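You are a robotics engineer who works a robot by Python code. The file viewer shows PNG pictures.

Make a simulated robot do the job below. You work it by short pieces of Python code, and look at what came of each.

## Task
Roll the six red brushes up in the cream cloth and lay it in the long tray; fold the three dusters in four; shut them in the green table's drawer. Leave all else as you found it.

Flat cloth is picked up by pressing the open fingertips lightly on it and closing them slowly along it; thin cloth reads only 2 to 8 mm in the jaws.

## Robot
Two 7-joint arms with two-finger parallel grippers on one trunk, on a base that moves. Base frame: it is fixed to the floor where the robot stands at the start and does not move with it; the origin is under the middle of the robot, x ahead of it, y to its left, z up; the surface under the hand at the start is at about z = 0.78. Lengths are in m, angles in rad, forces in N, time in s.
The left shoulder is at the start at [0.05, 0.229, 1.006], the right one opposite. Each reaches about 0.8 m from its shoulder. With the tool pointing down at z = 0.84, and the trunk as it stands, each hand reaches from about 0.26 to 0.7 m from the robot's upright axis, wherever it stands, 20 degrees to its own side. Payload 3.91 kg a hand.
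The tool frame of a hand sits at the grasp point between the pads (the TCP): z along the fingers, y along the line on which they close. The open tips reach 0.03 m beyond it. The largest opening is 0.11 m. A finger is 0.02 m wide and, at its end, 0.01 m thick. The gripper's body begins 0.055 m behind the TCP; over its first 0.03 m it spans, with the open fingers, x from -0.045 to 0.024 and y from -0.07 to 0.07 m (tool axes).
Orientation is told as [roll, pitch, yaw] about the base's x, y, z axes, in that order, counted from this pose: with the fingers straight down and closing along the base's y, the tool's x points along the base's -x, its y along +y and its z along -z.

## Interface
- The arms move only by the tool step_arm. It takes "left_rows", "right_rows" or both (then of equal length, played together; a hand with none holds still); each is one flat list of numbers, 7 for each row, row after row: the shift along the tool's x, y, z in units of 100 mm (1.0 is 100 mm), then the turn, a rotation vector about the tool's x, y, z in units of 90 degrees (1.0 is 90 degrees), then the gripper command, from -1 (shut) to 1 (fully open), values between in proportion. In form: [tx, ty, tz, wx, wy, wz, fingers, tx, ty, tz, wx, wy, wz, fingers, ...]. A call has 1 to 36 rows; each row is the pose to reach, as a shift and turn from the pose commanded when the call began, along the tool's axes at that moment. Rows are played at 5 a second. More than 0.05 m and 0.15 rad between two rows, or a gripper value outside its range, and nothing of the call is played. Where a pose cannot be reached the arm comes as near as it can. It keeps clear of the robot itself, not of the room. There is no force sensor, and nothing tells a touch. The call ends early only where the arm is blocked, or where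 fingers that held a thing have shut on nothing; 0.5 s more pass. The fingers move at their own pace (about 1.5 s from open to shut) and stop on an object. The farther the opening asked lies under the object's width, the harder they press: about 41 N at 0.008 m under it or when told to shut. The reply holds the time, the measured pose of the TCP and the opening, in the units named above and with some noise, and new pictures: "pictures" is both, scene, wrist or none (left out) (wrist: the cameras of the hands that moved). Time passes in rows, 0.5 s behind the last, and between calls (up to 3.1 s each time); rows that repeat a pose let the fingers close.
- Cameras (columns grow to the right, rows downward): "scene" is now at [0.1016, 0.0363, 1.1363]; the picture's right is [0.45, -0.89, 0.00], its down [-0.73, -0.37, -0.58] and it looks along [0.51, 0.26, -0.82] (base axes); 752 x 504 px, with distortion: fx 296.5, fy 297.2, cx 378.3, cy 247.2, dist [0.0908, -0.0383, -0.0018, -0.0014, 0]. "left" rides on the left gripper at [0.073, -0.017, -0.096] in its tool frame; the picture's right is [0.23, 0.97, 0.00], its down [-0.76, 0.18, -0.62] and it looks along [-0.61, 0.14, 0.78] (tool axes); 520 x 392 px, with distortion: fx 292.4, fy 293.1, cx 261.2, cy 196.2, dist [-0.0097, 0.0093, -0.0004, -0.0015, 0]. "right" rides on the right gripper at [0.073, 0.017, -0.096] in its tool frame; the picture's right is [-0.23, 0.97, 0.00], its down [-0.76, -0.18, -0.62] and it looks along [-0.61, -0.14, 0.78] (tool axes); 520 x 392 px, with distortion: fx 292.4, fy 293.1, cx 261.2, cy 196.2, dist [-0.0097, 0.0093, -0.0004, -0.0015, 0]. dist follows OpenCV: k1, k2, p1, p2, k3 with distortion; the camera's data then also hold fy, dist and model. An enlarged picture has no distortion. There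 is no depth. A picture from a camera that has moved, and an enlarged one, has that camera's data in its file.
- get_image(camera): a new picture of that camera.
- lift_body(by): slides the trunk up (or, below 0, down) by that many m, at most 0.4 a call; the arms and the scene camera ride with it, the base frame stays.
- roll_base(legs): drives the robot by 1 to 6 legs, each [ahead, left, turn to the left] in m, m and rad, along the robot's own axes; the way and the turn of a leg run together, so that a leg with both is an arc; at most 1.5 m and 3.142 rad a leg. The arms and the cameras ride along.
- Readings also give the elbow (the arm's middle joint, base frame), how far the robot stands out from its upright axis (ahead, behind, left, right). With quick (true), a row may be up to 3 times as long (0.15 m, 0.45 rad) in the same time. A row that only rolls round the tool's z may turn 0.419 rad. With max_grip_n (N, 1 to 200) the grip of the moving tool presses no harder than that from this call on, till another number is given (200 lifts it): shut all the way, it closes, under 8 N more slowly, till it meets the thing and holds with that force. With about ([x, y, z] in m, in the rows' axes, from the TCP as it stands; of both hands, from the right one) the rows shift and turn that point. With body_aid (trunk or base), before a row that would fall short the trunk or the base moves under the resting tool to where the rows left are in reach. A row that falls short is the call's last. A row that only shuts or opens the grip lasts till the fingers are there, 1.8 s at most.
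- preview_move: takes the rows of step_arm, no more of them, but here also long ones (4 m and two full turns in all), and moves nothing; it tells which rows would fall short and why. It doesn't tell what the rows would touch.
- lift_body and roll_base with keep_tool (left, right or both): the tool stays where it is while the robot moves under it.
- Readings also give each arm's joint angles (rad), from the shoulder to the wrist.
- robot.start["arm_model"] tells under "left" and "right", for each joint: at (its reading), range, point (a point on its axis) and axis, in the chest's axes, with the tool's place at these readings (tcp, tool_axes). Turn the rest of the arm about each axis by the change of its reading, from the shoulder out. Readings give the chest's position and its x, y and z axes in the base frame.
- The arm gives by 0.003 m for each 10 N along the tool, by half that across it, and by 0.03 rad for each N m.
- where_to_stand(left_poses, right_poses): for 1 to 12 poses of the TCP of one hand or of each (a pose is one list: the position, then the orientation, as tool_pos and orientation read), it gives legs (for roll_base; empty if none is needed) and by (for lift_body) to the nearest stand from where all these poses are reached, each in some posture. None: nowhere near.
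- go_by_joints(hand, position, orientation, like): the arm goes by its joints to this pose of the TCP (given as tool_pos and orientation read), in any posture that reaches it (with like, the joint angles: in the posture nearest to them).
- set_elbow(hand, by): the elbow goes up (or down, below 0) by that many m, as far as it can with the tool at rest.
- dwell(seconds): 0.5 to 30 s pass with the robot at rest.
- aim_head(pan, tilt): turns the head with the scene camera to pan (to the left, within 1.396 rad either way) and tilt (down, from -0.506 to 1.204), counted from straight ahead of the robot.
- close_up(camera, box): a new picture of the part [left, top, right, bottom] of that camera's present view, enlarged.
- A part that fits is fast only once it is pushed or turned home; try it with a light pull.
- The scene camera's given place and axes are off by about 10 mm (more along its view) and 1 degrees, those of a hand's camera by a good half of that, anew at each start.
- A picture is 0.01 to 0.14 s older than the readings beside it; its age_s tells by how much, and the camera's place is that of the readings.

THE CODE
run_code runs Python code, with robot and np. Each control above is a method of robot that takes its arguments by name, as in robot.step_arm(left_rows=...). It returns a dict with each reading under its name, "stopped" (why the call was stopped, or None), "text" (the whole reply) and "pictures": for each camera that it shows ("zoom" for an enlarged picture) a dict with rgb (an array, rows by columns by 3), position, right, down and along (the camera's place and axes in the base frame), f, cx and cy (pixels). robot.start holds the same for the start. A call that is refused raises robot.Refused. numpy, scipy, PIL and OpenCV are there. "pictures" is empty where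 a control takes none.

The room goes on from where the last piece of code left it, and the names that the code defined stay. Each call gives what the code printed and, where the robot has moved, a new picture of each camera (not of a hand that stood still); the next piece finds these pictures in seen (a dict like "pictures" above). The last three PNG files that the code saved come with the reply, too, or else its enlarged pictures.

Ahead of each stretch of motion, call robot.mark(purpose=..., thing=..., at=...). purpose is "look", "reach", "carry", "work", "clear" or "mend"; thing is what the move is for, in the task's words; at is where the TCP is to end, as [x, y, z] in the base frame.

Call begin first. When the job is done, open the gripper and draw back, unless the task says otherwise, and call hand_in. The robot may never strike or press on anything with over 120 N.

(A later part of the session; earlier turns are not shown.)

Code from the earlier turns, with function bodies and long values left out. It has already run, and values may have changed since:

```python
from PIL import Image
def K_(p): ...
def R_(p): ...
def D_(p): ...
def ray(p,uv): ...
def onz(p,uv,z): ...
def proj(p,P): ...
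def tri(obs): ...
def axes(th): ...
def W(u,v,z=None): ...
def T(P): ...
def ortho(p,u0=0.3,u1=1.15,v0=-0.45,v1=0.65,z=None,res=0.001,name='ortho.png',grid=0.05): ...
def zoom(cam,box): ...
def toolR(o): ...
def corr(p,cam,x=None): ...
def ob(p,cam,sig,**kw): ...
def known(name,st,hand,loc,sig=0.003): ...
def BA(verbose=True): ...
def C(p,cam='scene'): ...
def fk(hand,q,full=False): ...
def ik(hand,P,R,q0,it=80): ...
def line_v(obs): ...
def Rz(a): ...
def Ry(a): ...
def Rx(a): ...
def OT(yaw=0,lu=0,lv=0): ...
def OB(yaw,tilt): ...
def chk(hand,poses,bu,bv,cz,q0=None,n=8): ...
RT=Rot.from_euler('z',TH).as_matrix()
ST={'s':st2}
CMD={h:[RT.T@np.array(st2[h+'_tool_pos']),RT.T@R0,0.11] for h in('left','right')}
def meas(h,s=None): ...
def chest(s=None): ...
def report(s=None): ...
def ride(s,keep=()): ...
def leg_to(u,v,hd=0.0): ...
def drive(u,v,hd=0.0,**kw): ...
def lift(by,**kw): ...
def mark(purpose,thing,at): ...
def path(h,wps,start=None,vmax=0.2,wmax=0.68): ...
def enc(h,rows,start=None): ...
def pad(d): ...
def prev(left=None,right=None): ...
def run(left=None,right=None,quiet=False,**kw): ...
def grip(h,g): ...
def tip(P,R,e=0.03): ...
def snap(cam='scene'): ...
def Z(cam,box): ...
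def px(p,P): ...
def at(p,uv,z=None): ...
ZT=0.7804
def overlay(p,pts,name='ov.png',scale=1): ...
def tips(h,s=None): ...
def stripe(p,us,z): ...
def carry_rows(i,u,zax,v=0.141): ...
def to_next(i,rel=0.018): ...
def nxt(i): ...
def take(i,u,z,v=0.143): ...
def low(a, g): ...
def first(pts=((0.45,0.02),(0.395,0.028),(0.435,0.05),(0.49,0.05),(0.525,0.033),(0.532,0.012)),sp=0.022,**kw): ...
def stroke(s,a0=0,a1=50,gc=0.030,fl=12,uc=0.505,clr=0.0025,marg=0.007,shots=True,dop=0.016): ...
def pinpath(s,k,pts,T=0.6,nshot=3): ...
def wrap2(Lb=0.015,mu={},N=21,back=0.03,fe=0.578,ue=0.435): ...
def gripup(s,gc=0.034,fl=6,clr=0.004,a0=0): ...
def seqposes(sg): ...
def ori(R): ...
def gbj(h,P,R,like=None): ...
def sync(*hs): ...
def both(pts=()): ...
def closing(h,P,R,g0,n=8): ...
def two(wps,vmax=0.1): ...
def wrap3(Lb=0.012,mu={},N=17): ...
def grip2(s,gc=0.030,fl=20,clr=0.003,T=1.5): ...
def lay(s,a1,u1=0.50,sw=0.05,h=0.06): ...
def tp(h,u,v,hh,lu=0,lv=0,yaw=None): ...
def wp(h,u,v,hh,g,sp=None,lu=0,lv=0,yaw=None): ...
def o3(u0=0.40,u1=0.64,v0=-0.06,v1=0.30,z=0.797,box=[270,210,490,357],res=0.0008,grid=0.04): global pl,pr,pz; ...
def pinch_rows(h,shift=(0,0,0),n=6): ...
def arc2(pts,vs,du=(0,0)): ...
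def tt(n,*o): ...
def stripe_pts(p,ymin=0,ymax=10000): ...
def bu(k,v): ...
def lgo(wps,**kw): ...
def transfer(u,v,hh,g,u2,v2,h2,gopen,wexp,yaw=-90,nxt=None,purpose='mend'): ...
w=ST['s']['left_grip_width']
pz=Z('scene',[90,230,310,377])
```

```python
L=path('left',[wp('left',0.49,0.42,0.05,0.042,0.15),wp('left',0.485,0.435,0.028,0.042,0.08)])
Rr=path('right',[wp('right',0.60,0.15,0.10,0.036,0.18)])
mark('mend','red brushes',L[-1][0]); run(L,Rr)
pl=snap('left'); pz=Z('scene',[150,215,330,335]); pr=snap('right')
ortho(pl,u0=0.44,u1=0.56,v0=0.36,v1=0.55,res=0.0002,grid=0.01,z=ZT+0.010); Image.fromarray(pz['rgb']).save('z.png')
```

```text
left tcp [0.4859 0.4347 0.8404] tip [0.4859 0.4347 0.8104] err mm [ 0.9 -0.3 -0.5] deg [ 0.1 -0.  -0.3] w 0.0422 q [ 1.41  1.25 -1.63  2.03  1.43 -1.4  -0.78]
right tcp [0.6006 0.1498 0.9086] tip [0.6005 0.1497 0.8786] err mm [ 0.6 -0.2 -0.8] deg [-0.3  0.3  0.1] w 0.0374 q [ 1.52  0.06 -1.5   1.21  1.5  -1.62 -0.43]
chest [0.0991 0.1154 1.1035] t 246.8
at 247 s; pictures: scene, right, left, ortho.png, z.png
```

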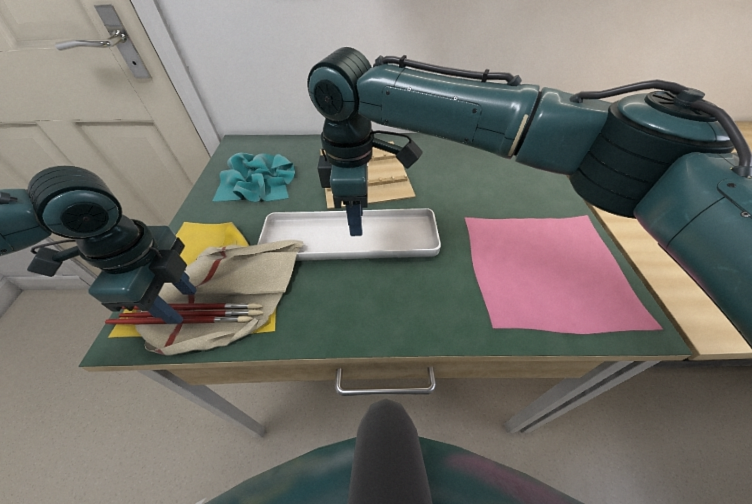

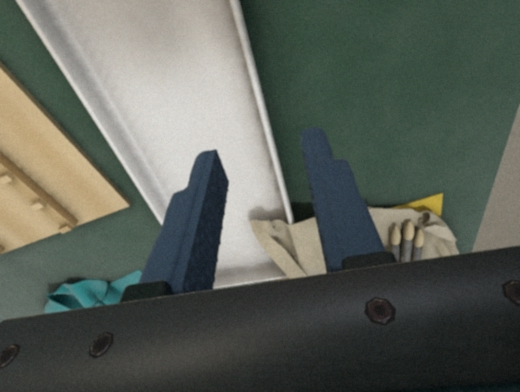

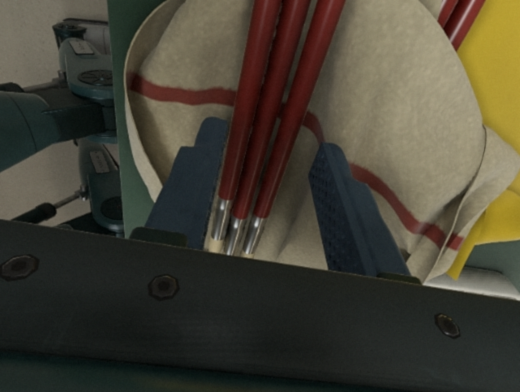

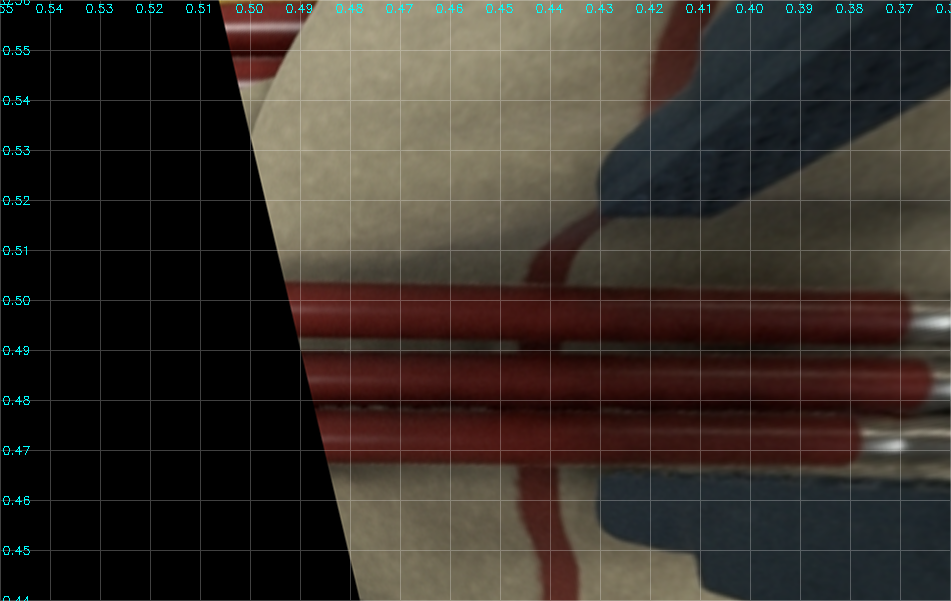

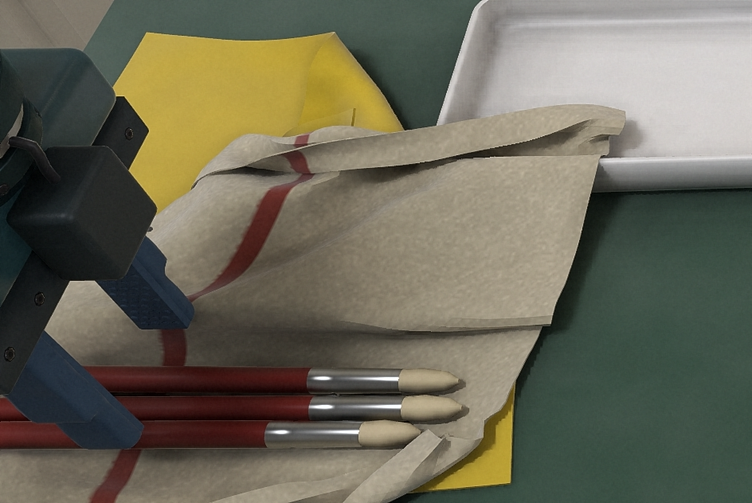

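```python
sync('left')
lgo([wp('left',0.4835,0.435,0.016,0.040,0.04),wp('left',0.4835,0.435,0.0045,0.040,0.03)],quiet=True); print(meas('left')[0]-CMD['left'][0])
run(grip('left',0.0),max_grip_n=10,quiet=True); w=ST['s']['left_grip_width']; print(w)
if w>0.03: lgo([wp('left',0.4835,0.435,0.025,0,0.025)])
pz=Z('scene',[90,250,290,370])
```

```text
[-0.0001  0.0003  0.0002]
0.0323
left tcp [0.4831 0.4348 0.8383] tip [0.4831 0.4348 0.8083] err mm [-0.4 -0.2  0.4] deg [ 0.1 -0.  -0.3] w 0.0323 q [ 1.4   1.25 -1.62  2.04  1.42 -1.4  -0.78]
right tcp [0.6007 0.1493 0.9086] tip [0.6006 0.1492 0.8786] err mm [ 0.7 -0.7 -0.8] deg [-0.2  0.2  0.1] w 0.0374 q [ 1.52  0.07 -1.5   1.22  1.5  -1.61 -0.43]
chest [0.0993 0.1156 1.1035] t 254.6
at 255 s; pictures: scene, left, 318_zoom.png
```

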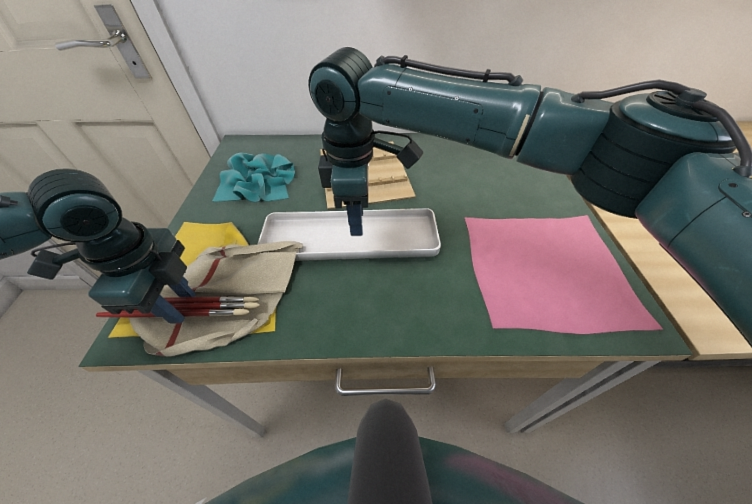

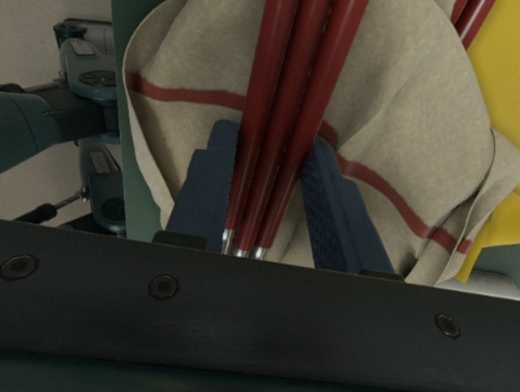

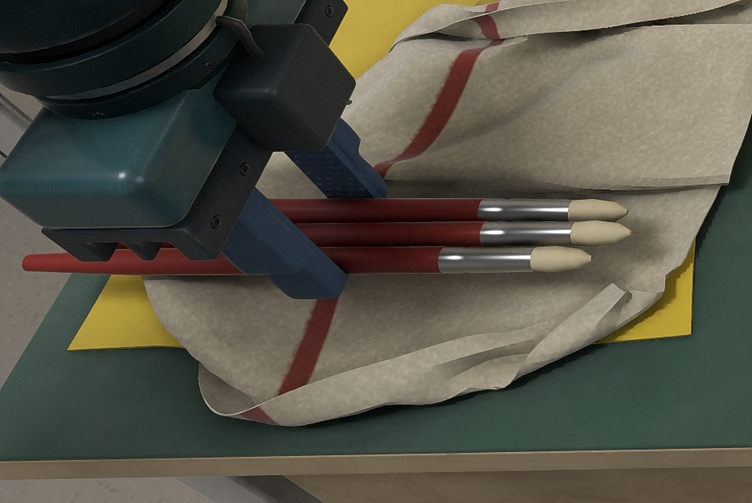

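```python
L=path('left',[wp('left',0.485,0.44,0.05,0,0.06),wp('left',0.49,0.48,0.075,0,0.08)])
Rr=path('right',[wp('right',0.625,0.255,0.065,0.04,0.12,12,28)])
if prev(L,Rr):
    mark('mend','cream cloth',Rr[-1][0]); run(L,Rr)
    pz=Z('scene',[240,215,330,275]); zr_=Z('right',[160,60,380,226])
```

```text
6 rows: every row is in reach
left tcp [0.4903 0.4806 0.8878] tip [0.4903 0.4806 0.8578] err mm [ 0.3  0.6 -0.1] deg [ 0.   0.  -0.4] w 0.0323 q [ 1.47  1.35 -1.54  1.98  1.52 -1.52 -0.94]
right tcp [0.6195 0.2405 0.8697] tip [0.6258 0.2543 0.8438] err mm [ 0.8 -0.7 -0.6] deg [ 0.1 -0.   0. ] w 0.0405 q [ 1.33  0.08 -1.45  1.29  1.28 -1.06 -0.32]
chest [0.0993 0.1153 1.1042] t 259.0
at 260 s; pictures: scene, right, left, 322_zoom.png, 323_zoom.png
```

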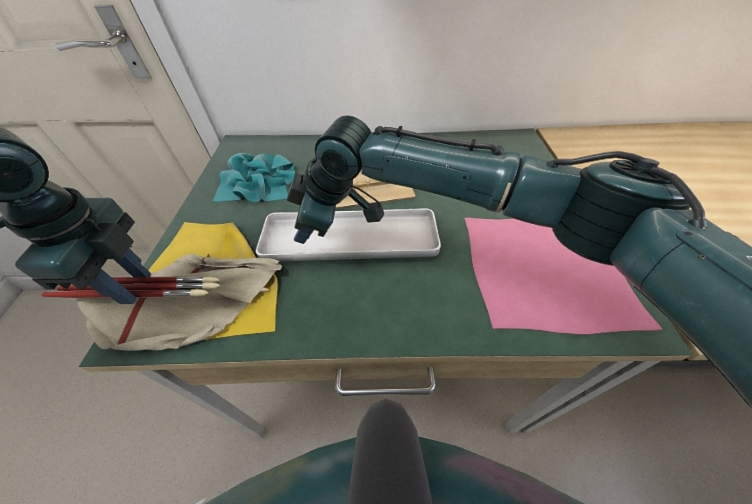

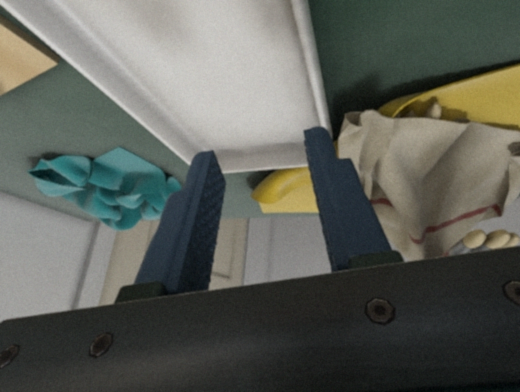

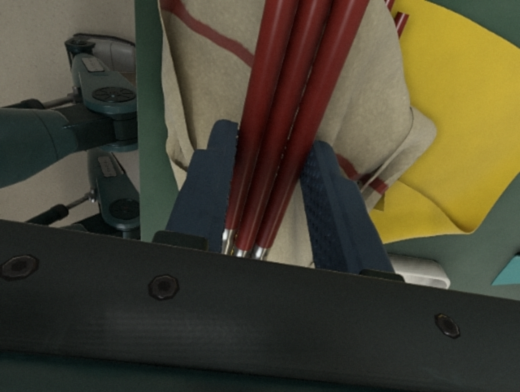

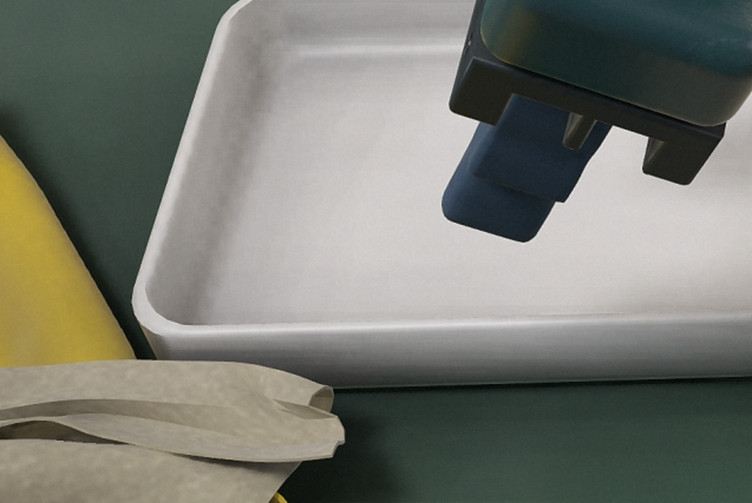

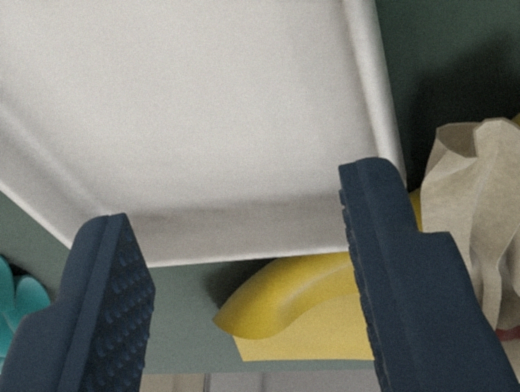

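```python
pz=Z('scene',[60,240,240,360]); zl_=Z('left',[230,90,410,226]); zr_=Z('right',[380,150,520,270])
```

```text
at 263 s; pictures: 325_zoom.png, 326_zoom.png, 327_zoom.png
```

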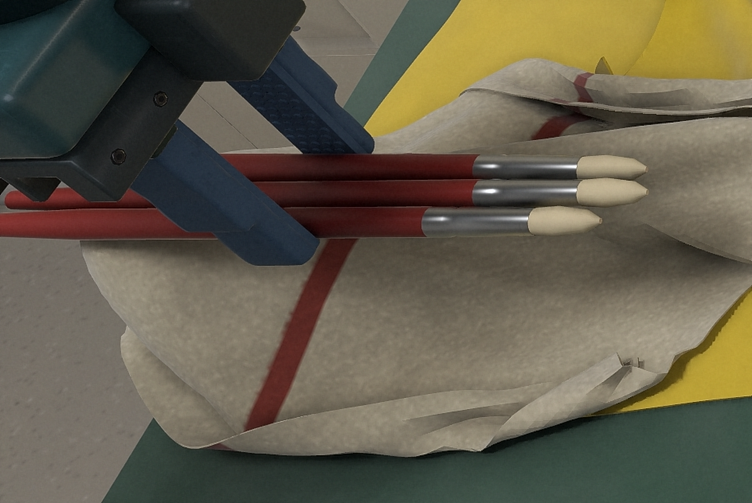

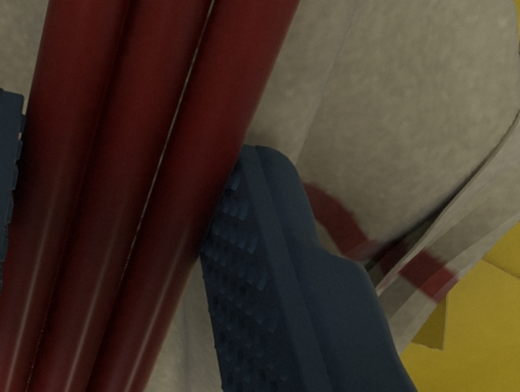

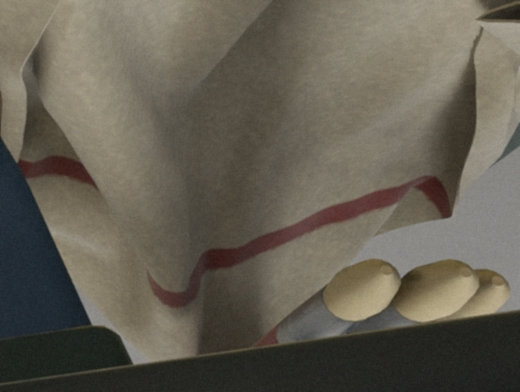

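```python
report()
s=snap('scene'); l=snap('left'); r=snap('right')
from PIL import Image
Image.fromarray(s['rgb']).resize((1504,1008),Image.LANCZOS).save('/tmp/s.png')
Image.fromarray(l['rgb']).resize((1040,784),Image.LANCZOS).save('/tmp/l.png')
Image.fromarray(r['rgb']).resize((1040,784),Image.LANCZOS).save('/tmp/r.png')
```

```text
left tcp [0.4903 0.4806 0.8878] tip [0.4903 0.4806 0.8578] err mm [ 0.3  0.6 -0.1] deg [ 0.   0.  -0.4] w 0.0323 q [ 1.47  1.35 -1.54  1.98  1.52 -1.52 -0.94]
right tcp [0.6195 0.2405 0.8697] tip [0.6258 0.2543 0.8438] err mm [ 0.8 -0.7 -0.6] deg [ 0.1 -0.   0. ] w 0.0405 q [ 1.33  0.08 -1.45  1.29  1.28 -1.06 -0.32]
chest [0.0993 0.1153 1.1042] t 259.0
at 265 s; pictures: s.png, l.png, r.png
```

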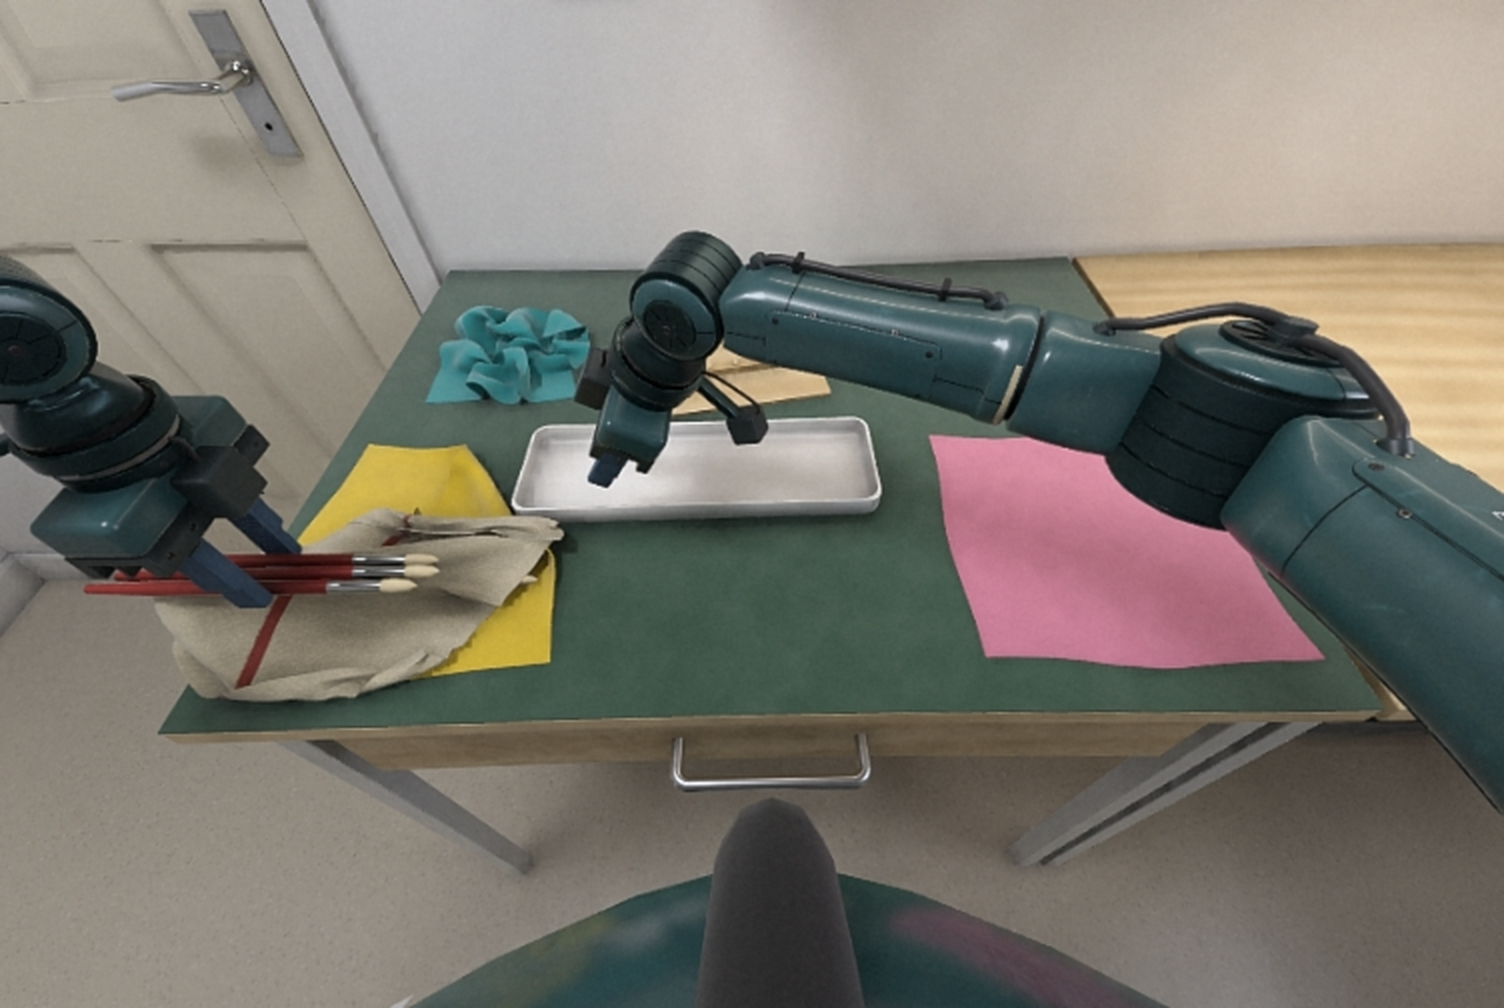

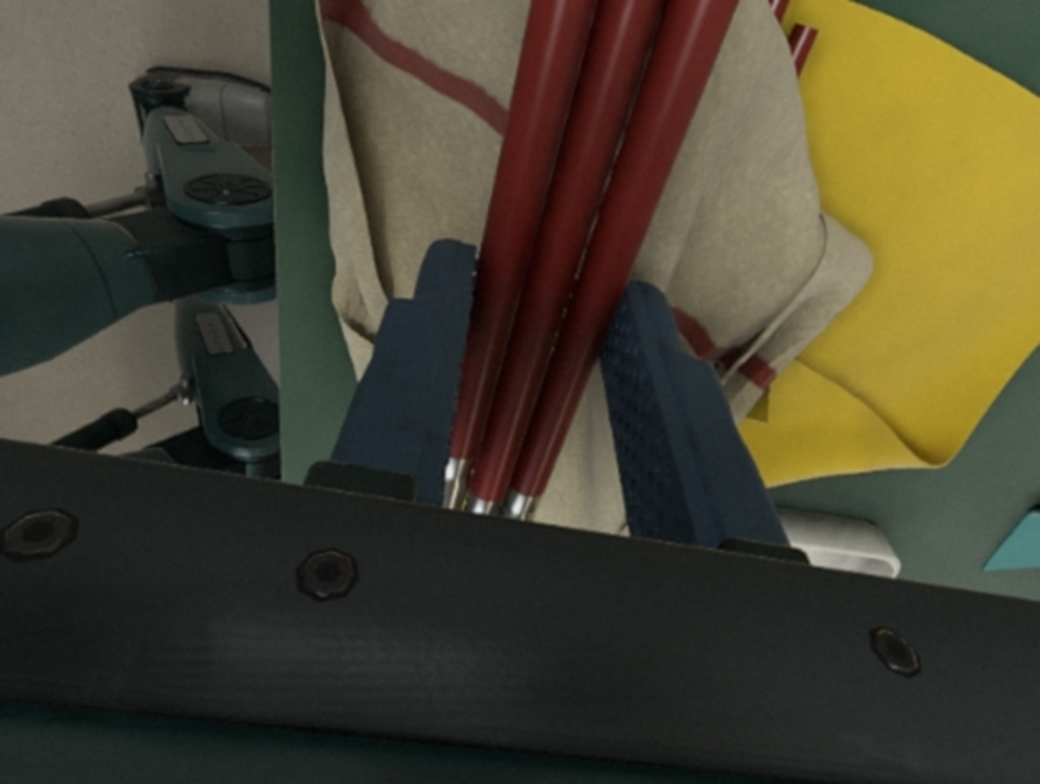

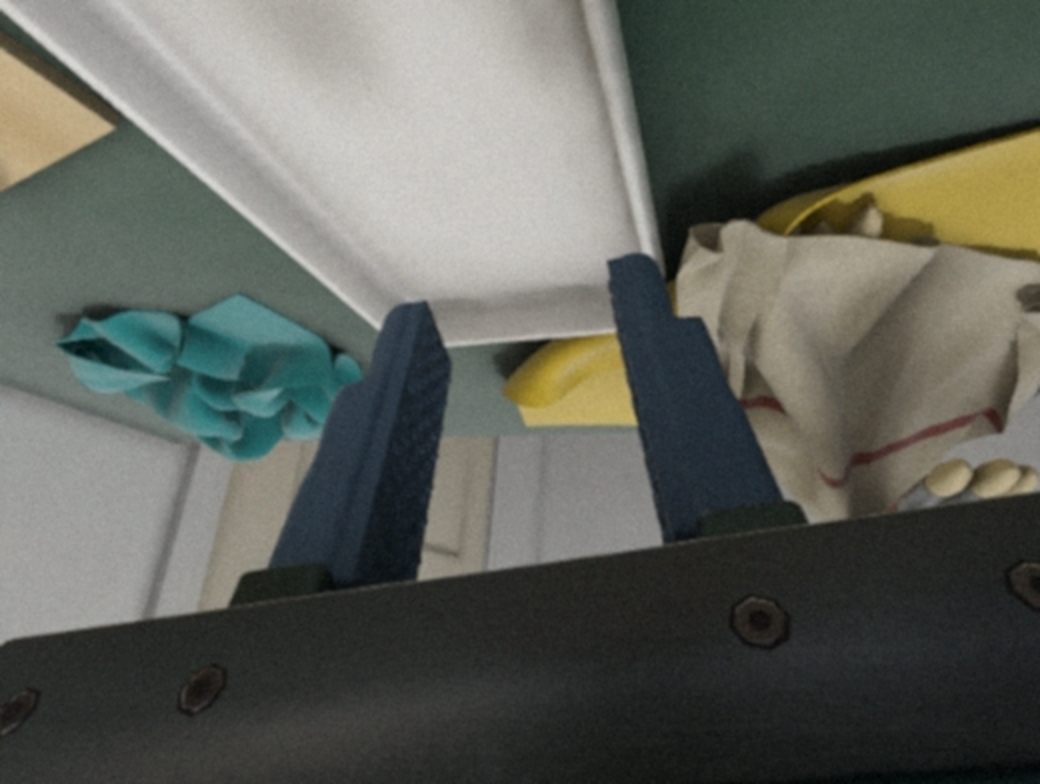

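```python
a=Z('scene',[20,220,300,380]); b=Z('right',[330,90,520,290]); c=Z('left',[130,0,440,260])
```

```text
at 268 s; pictures: 331_zoom.png, 332_zoom.png, 333_zoom.png
```

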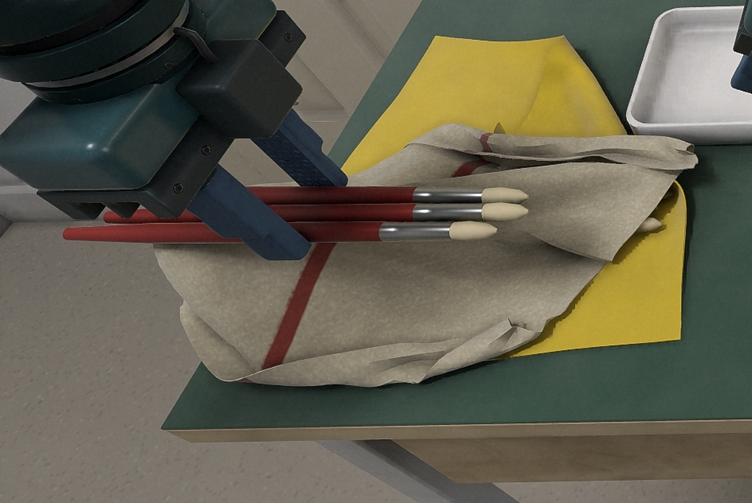

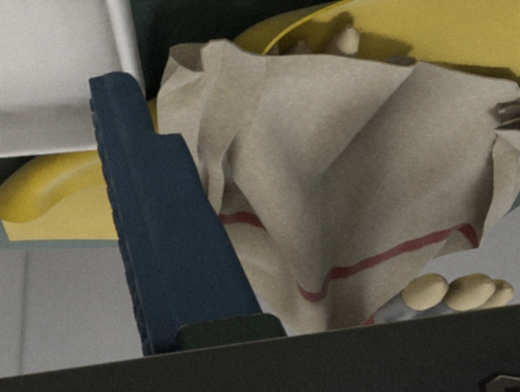

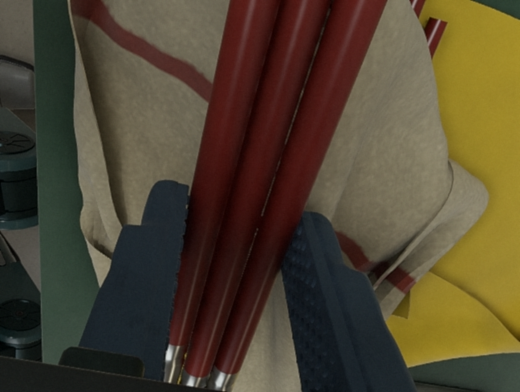

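```python
for nm,p in (('scene',a),('right',b),('left',c)):
    print(nm, T(p['position']) if 'position' in p else None)
for v in (0.35,0.4,0.45,0.48,0.52,0.56,0.58):
    P=np.array([0.503,v,ZT+0.083])
    print(v,[np.round(px(p,P)) for p in (a,b,c)])
for h in (0.04,0.05,0.06,0.07,0.08):
    print(h, at(b,(315,297),ZT+h), at(b,(340,335),ZT+h))
```

```text
scene [0.23   0.1163 1.2445]
right [0.58   0.1372 0.913 ]
left [0.4728 0.5424 0.9808]
0.35 [array([[554., 192.]]), array([[451., 298.]]), array([[194., 458.]])]
0.4 [array([[464., 194.]]), array([[403., 327.]]), array([[217., 393.]])]
0.45 [array([[374., 196.]]), array([[370., 347.]]), array([[248., 303.]])]
0.48 [array([[320., 197.]]), array([[355., 356.]]), array([[274., 229.]])]
0.52 [array([[248., 198.]]), array([[339., 365.]]), array([[322.,  92.]])]
0.56 [array([[176., 200.]]), array([[326., 373.]]), array([[ 397., -123.]])]
0.58 [array([[140., 200.]]), array([[320., 376.]]), array([[ 453., -284.]])]
0.04 [0.5088 0.5324 0.8204] [0.4699 0.6658 0.8204]
0.05 [0.5164 0.4898 0.8304] [0.4818 0.6087 0.8304]
0.06 [0.5241 0.4471 0.8404] [0.4937 0.5517 0.8404]
0.07 [0.5318 0.4044 0.8504] [0.5055 0.4946 0.8504]
0.08 [0.5395 0.3618 0.8604] [0.5174 0.4375 0.8604]
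at 268 s; pictures: none, as the robot has not moved
```

```python
a2=Z('scene',[30,260,150,340]); c2=Z('left',[240,0,430,130])
for p in (a2,c2): print(p['rgb'].shape)
```

```text
(503, 752, 3)
(392, 520, 3)
at 270 s; pictures: 334_zoom.png, 335_zoom.png
```

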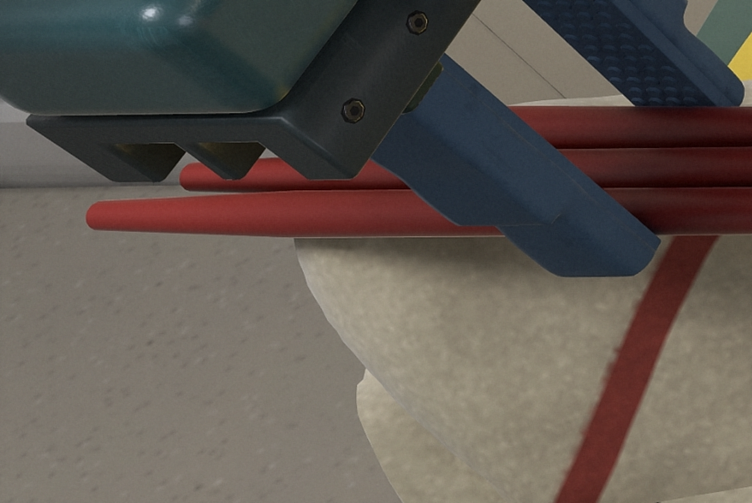

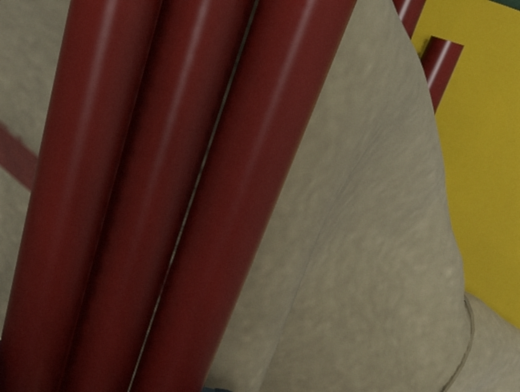

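```python
print([at(s,uv,0.0) for uv in ((0,320),(30,290),(75,296),(5,275))])
am=robot.start['arm_model']['left']
print(am if not isinstance(am,dict) else {k:(v if k!='joints' else [j['range'] for j in v]) for k,v in am.items()})
print(ST['s']['text'][:1500])
for lv,v,hh in ((-35,0.44,0.13),(-50,0.43,0.15),(-60,0.42,0.16)):
    L=path('left',[wp('left',0.495,v,hh,0,0.1,lv=lv)])
    prev(L)
    print(chk('left',[L[-1][:2]],0.099,0.115,1.104,q0=np.array(ST['s']['left_joint angles'])))
```

```text
[array([0.9198, 1.8249, 0.    ]), array([1.0796, 1.7986, 0.    ]), array([1.0408, 1.5607, 0.    ]), array([1.1719, 1.9934, 0.    ])]
{'at': [1.8682, 1.32104, -1.68965, 1.81793, 1.68983, -1.72159, 0.49829], 'range': [[-1.15192, 2.96706], [-0.40143, 2.56563], [-2.56563, 2.56563], [0.03491, 2.51327], [-2.86234, 2.86234], [-2.00713, 2.00713], [-3.00197, 3.00197]], 'point': [[0.05, 0.1646, 0.0], [0.05, 0.229, 0.0], [0.072, 0.3191, 0.0067], [0.1423, 0.5245, 0.0258], [0.2349, 0.4965, 0.042], [0.4119, 0.3996, 0.0717], [0.4116, 0.3994, 0.0167]], 'axis': [[0.0, -1.0, 0.0], [-0.293, 0.0, 0.9561], [-0.2363, -0.969, -0.0724], [0.181, 0.0293, -0.983], [-0.8678, 0.475, -0.1457], [-0.4809, -0.8768, 0.006], [0.0069, 0.0031, 1.0]], 'slides': [False, False, False, False, False, False, False], 'tcp': [0.4106, 0.399, -0.1183], 'tool_axes': [[-1.0, 0.0034, 0.0069], [0.0034, 1.0, -0.0031], [-0.0069, -0.0031, -1.0]]}
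clock: 259.0
left_tool_pos: [0.37, 0.5783, 0.8878]
left_orientation: [0.0, 0.0, -1.351]
left_grip_width: 0.0323
left_joint angles: [1.468, 1.347, -1.543, 1.981, 1.522, -1.515, -0.942]
left_elbow: [0.0869, 0.6789, 1.0961]
right_tool_pos: [0.5498, 0.3733, 0.8697]
right_orientation: [-0.21, -0.491, 1.798]
right_grip_width: 0.0405
right_joint angles: [1.328, 0.079, -1.454, 1.29, 1.285, -1.065, -0.319]
right_elbow: [0.466, -0.0141, 1.0321]
left joints allow a turn about the tool's z of: [1.92, -3.84]
right joints allow a turn about the tool's z of: [3.665, -2.618]
trunk travel left (down, up): [-0.325, 0.178]
robot x, y, heading: [0.0741, 0.1343, 0.225]
stands out: [0.56, 0.3, 0.59, 0.3]
chest position: [0.0709, 0.1346, 1.1042]
chest axes: [[0.9748, 0.2233, -0.0001], [-0.2233, 0.9748, 0.0], [0.0001, 0.0, 1.0]]
head pan, tilt: [-0.002, 0.852]
5 rows: every row is in reach
[(np.float64(0.0), array([ 1.44,  1.45, -1.46,  1.8 ,  2.14, -1.36, -1.29]))]
7 rows: every row is in reach
[(np.float64(0.0), array([ 1.39,  1.47, -1.47,  1.71,  2.41, -1.34, -1.47]))]
8 rows: every row is in reach
[(np.float64(0.0), array([ 1.35,  1.47, -1.48,  1.67,  2.6 , -1.33, -1.59]))]
at 273 s; pictures: scene
```

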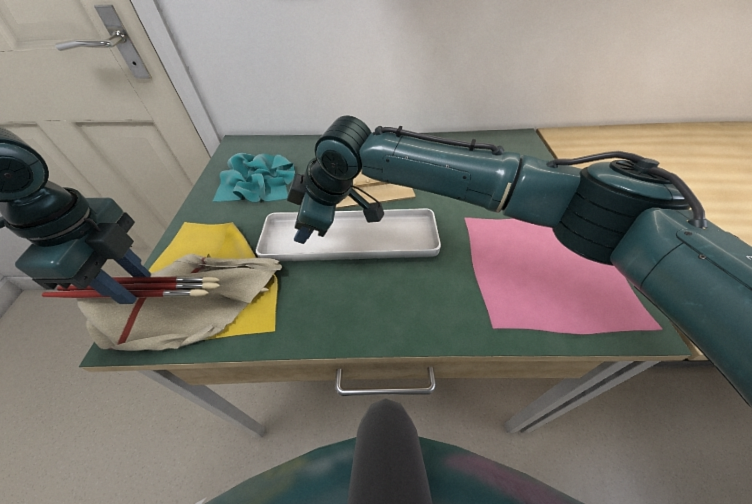

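```python
mark('mend','cream cloth',tp('left',0.495,0.43,0.16,lv=-55)[0])
lgo([wp('left',0.495,0.43,0.16,0,0.1,lv=-55)])
a=Z('scene',[20,160,300,380])
```

```text
left tcp [0.4959 0.4548 0.9612] tip [0.4959 0.4301 0.944 ] err mm [0.9 0.2 1.1] deg [-0.1  0.2  0.1] w 0.0323 q [ 1.33  1.47 -1.42  1.67  2.5  -1.36 -1.52]
right tcp [0.6195 0.2407 0.87  ] tip [0.6257 0.2545 0.8441] err mm [ 0.7 -0.5 -0.3] deg [ 0. -0.  0.] w 0.0405 q [ 1.33  0.08 -1.45  1.29  1.28 -1.07 -0.32]
chest [0.0992 0.1153 1.1042] t 275.7
at 276 s; pictures: scene, left, 341_zoom.png
```

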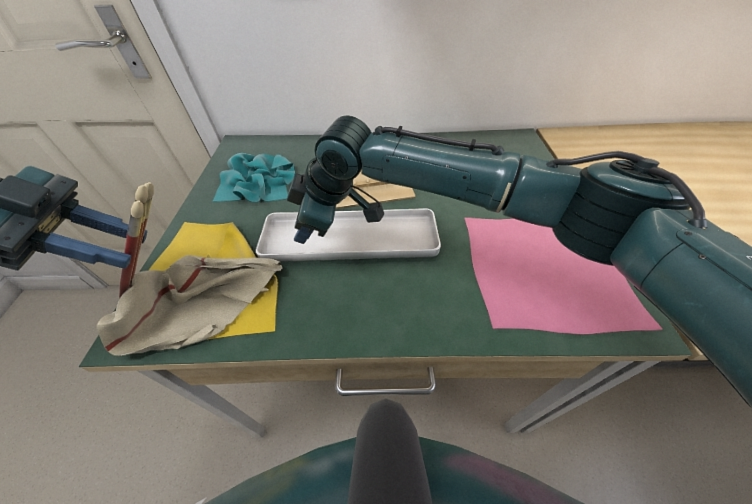

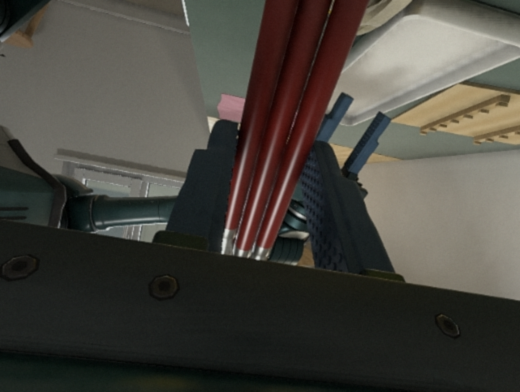

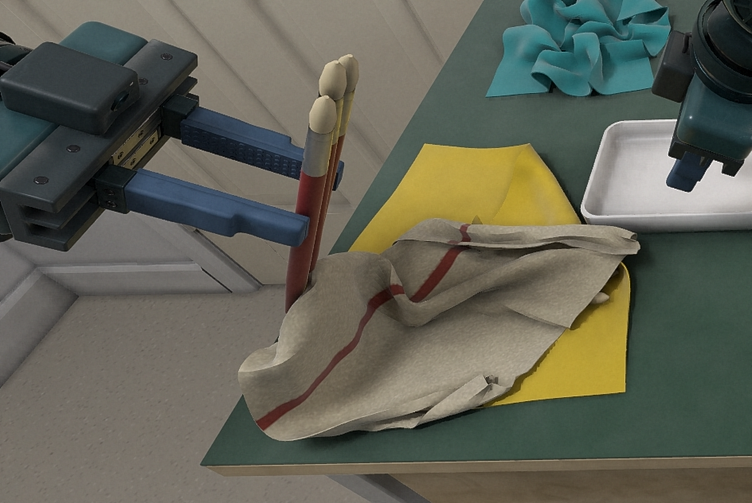

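```python
a=Z('scene',[80,235,200,345]); b=Z('right',[330,120,520,290]); c=Z('left',[200,0,460,150])
```

```text
at 279 s; pictures: 343_zoom.png, 344_zoom.png, 345_zoom.png
```

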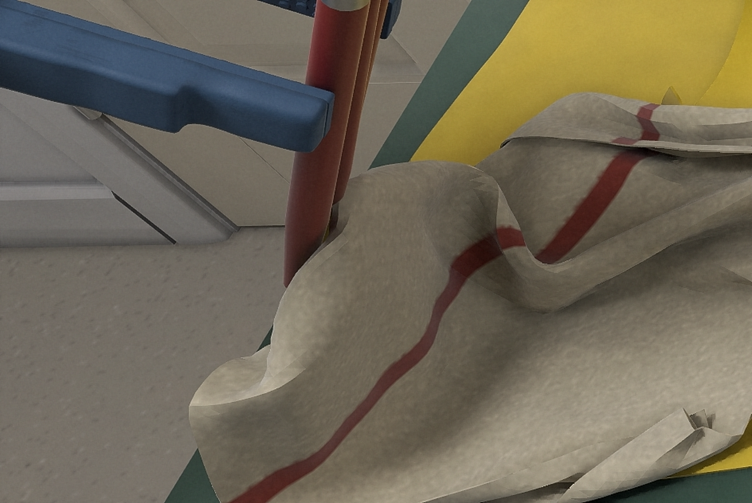

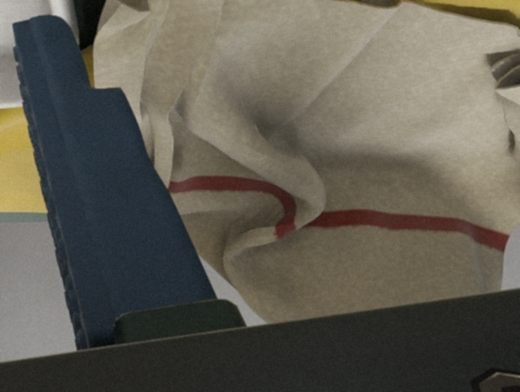

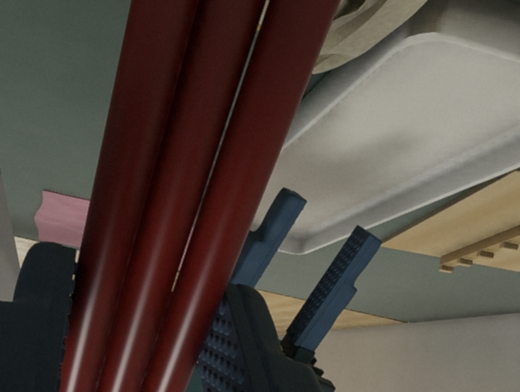

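```python
Rr=path('right',[wp('right',0.60,0.05,0.14,0.04,0.25,lu=6,lv=15),wp('right',0.54,-0.32,0.17,0.04,0.28)])
Lw=[wp('left',0.495,0.40,0.185,0,('t',0.8),lv=-53),wp('left',0.50,0.28,0.25,0,0.14,lv=-45),wp('left',0.50,0.10,0.20,0,0.15,lv=-28)]
L=path('left',Lw)
L2=path('left',[wp('left',0.49,-0.10,0.06,0,0.15),wp('left',0.485,-0.135,0.003,0,0.06)],start=L[-1])
prev(L+L2,Rr); print(len(L),len(Rr))
```

```text
31 rows: left hand would fall short: row 25, 26, 27, 28, 29, 30, 31 (row 25: joint 2 at its end (1 is at the shoulder); short by 0.006 m and 0.017 rad; no clear posture reaches the last pose from here; it does with the base 0.0 m ahead and -0.1 to the left and the trunk moved by 0.15; with body_aid the robot looks for a place from which the rows are in reach)
16 14
at 281 s; pictures: scene
```

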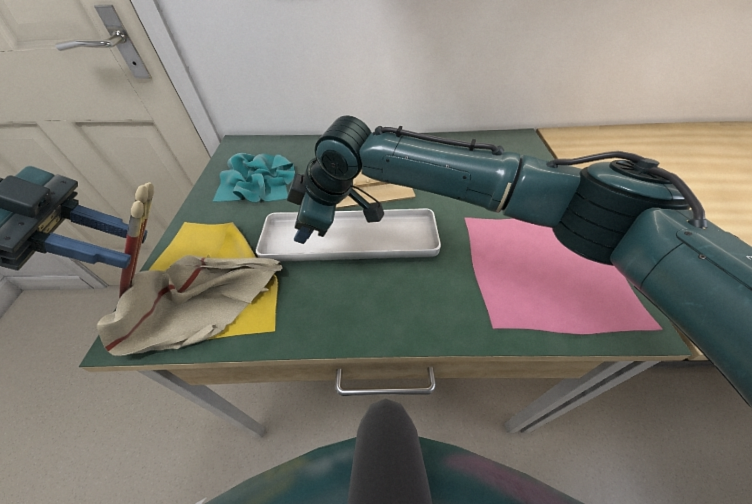

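```python
q0=np.array(ST['s']['left_joint angles'])
for bv in (0.115,0.06,0.03,0.0):
  for uu,vv in ((0.485,-0.135),(0.52,-0.12),(0.52,-0.08)):
    print(bv,uu,vv,chk('left',[L[-1][:2],tp('left',uu,vv,0.003)],0.099,bv,1.104,q0=q0)[-1])
print(robot.where_to_stand(left_poses=[list(RT@tp('left',0.50,-0.13,0.003)[0])+[0,0,np.radians(-90+12.96)]])['text'])
```

```text
0.115 0.485 -0.135 (np.float64(0.0651), array([ 1.39, -0.38, -1.74,  1.  ,  1.49, -1.38, -0.06]))
0.115 0.52 -0.12 (np.float64(0.0512), array([ 1.21, -0.38, -1.4 ,  0.92,  1.11, -1.55, -0.24]))
0.115 0.52 -0.08 (np.float64(0.0065), array([ 1.34, -0.38, -1.61,  0.91,  1.37, -1.47, -0.26]))
0.06 0.485 -0.135 (np.float64(0.0001), array([ 1.42, -0.38, -1.74,  1.04,  1.5 , -1.4 , -0.13]))
0.06 0.52 -0.12 (np.float64(0.0001), array([ 1.48, -0.37, -1.83,  0.95,  1.63, -1.34, -0.25]))
0.06 0.52 -0.08 (np.float64(0.0001), array([ 1.5 , -0.22, -1.83,  1.16,  1.61, -1.32, -0.19]))
0.03 0.485 -0.135 (np.float64(0.0001), array([ 1.5 , -0.28, -1.82,  1.19,  1.59, -1.33, -0.09]))
0.03 0.52 -0.12 (np.float64(0.0001), array([ 1.49, -0.25, -1.81,  1.11,  1.6 , -1.34, -0.2 ]))
0.03 0.52 -0.08 (np.float64(0.0), array([ 1.5 , -0.12, -1.81,  1.29,  1.57, -1.33, -0.16]))
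0.0 0.485 -0.135 (np.float64(0.0), array([ 1.49, -0.18, -1.81,  1.33,  1.55, -1.34, -0.05]))
0.0 0.52 -0.12 (np.float64(0.0001), array([ 1.49, -0.15, -1.8 ,  1.25,  1.56, -1.34, -0.17]))
0.0 0.52 -0.08 (np.float64(0.0), array([ 1.5 , -0.01, -1.8 ,  1.4 ,  1.54, -1.34, -0.15]))
legs: [[0.075, -0.15, 0.0]]
by: 0.0
at 283 s; pictures: scene
```

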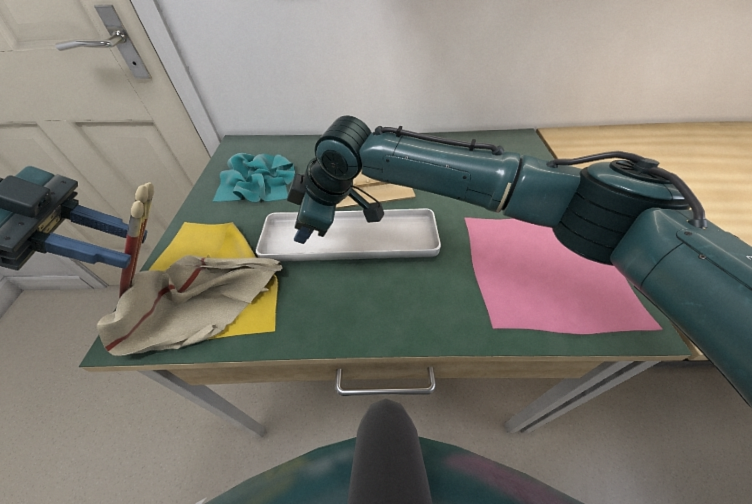

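```python
Rr=path('right',[wp('right',0.60,0.07,0.14,0.04,0.25,lu=6,lv=15),wp('right',0.54,-0.24,0.17,0.04,0.28)])
L=path('left',[wp('left',0.495,0.41,0.18,0,('t',0.8),lv=-54),wp('left',0.50,0.31,0.25,0,0.14,lv=-47),wp('left',0.50,0.19,0.23,0,0.15,lv=-33)])
if prev(L,Rr):
    mark('mend','red brushes and cream cloth',L[-1][0])
    run(L,Rr)
a=Z('scene',[40,120,400,380])
```

```text
13 rows: every row is in reach
left tcp [0.4995 0.206  1.0379] tip [0.4995 0.1897 1.0127] err mm [-0.5 -0.3 -0.2] deg [ 0.1  0.1 -0.1] w 0.0323 q [ 1.74  0.87 -1.46  2.    2.02 -1.22 -0.45]
right tcp [ 0.5416 -0.2406  0.9792] tip [ 0.5414 -0.2407  0.9492] err mm [ 1.6 -0.6 -0.2] deg [-0.1  0.4 -0.1] w 0.0405 q [ 1.59  1.16 -1.39  1.76  1.62 -1.77 -0.97]
chest [0.0992 0.1155 1.104 ] t 288.6
at 289 s; pictures: scene, right, left, 352_zoom.png
```

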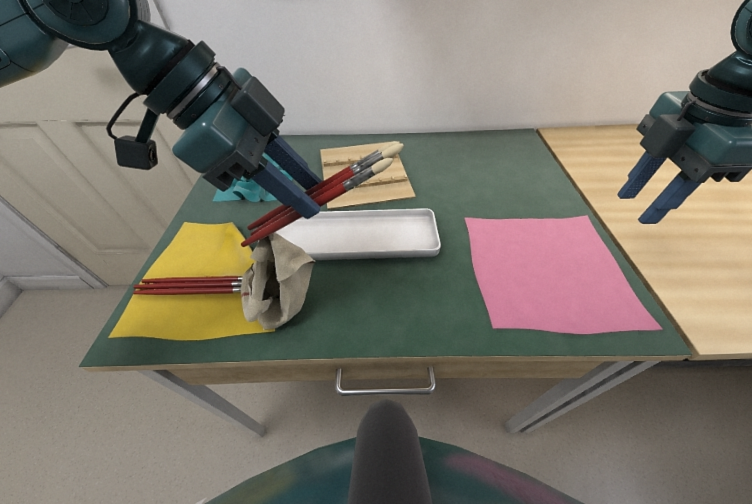

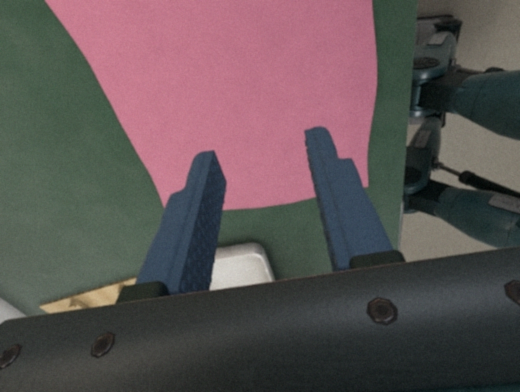

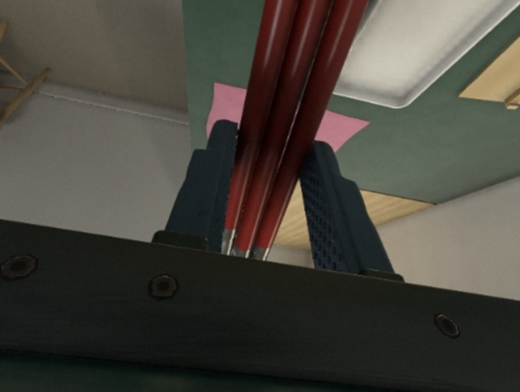

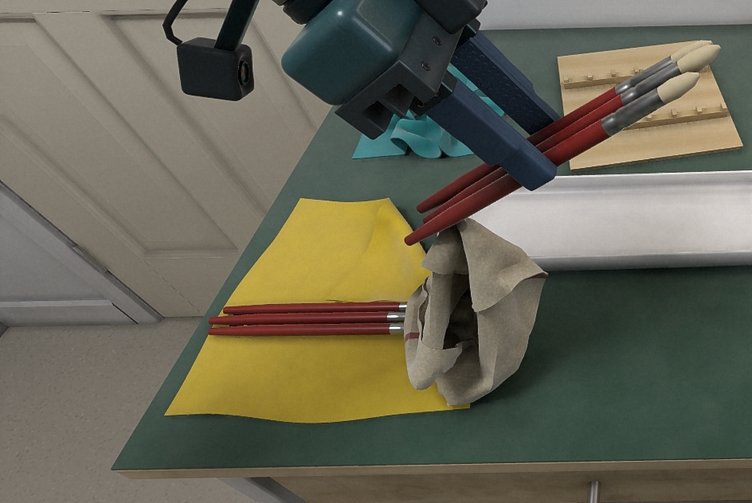

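```python
a=Z('scene',[225,205,315,265]); a2=Z('scene',[215,225,335,340])
```

```text
at 291 s; pictures: 354_zoom.png, 355_zoom.png
```

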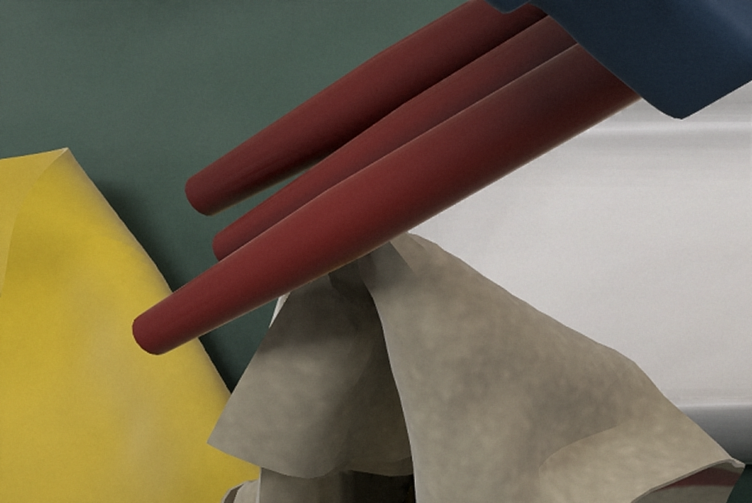

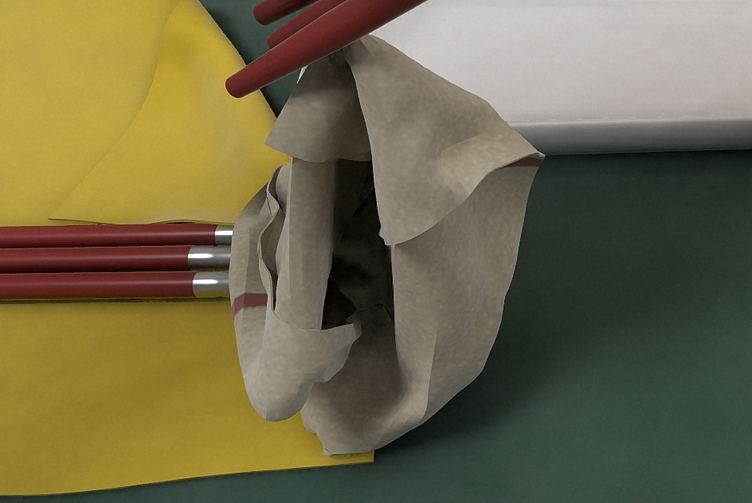

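```python
mark('mend','red brushes and cream cloth',tp('left',0.51,-0.135,0.003)[0])
drive(0.099,0.02)
L=path('left',[wp('left',0.505,-0.03,0.13,0,0.15,lv=-15),wp('left',0.51,-0.125,0.045,0,0.15),wp('left',0.51,-0.14,0.02,0,0.08)])
if prev(L): run(L)
a=Z('scene',[150,170,560,380])
```

```text
left tcp [0.4995 0.1111 1.038 ] tip [0.4995 0.0947 1.0128] err mm [-0.2  0.2 -0. ] deg [ 0.   0.1 -0.1] w 0.0323 q [ 1.74  0.88 -1.46  2.    2.02 -1.22 -0.45]
right tcp [ 0.5419 -0.3361  0.9792] tip [ 0.5417 -0.3362  0.9492] err mm [ 1.7 -0.7 -0.2] deg [-0.1  0.4 -0.1] w 0.0405 q [ 1.59  1.16 -1.39  1.76  1.62 -1.77 -0.96]
chest [0.0991 0.0197 1.104 ] t 293.4
12 rows: every row is in reach
left tcp [ 0.509  -0.1402  0.8327] tip [ 0.509  -0.1402  0.8027] err mm [-1.  -0.2 -0.2] deg [ 0.   0.1 -0.2] w 0.0323 q [ 1.56 -0.28 -1.84  1.14  1.67 -1.32 -0.17]
right tcp [ 0.5419 -0.3365  0.9791] tip [ 0.5417 -0.3366  0.9491] err mm [ 1.7 -1.1 -0.3] deg [-0.2  0.4  0. ] w 0.0405 q [ 1.59  1.16 -1.39  1.76  1.62 -1.77 -0.96]
chest [0.0992 0.0188 1.1044] t 296.7
at 297 s; pictures: scene, right, left, 359_zoom.png
```

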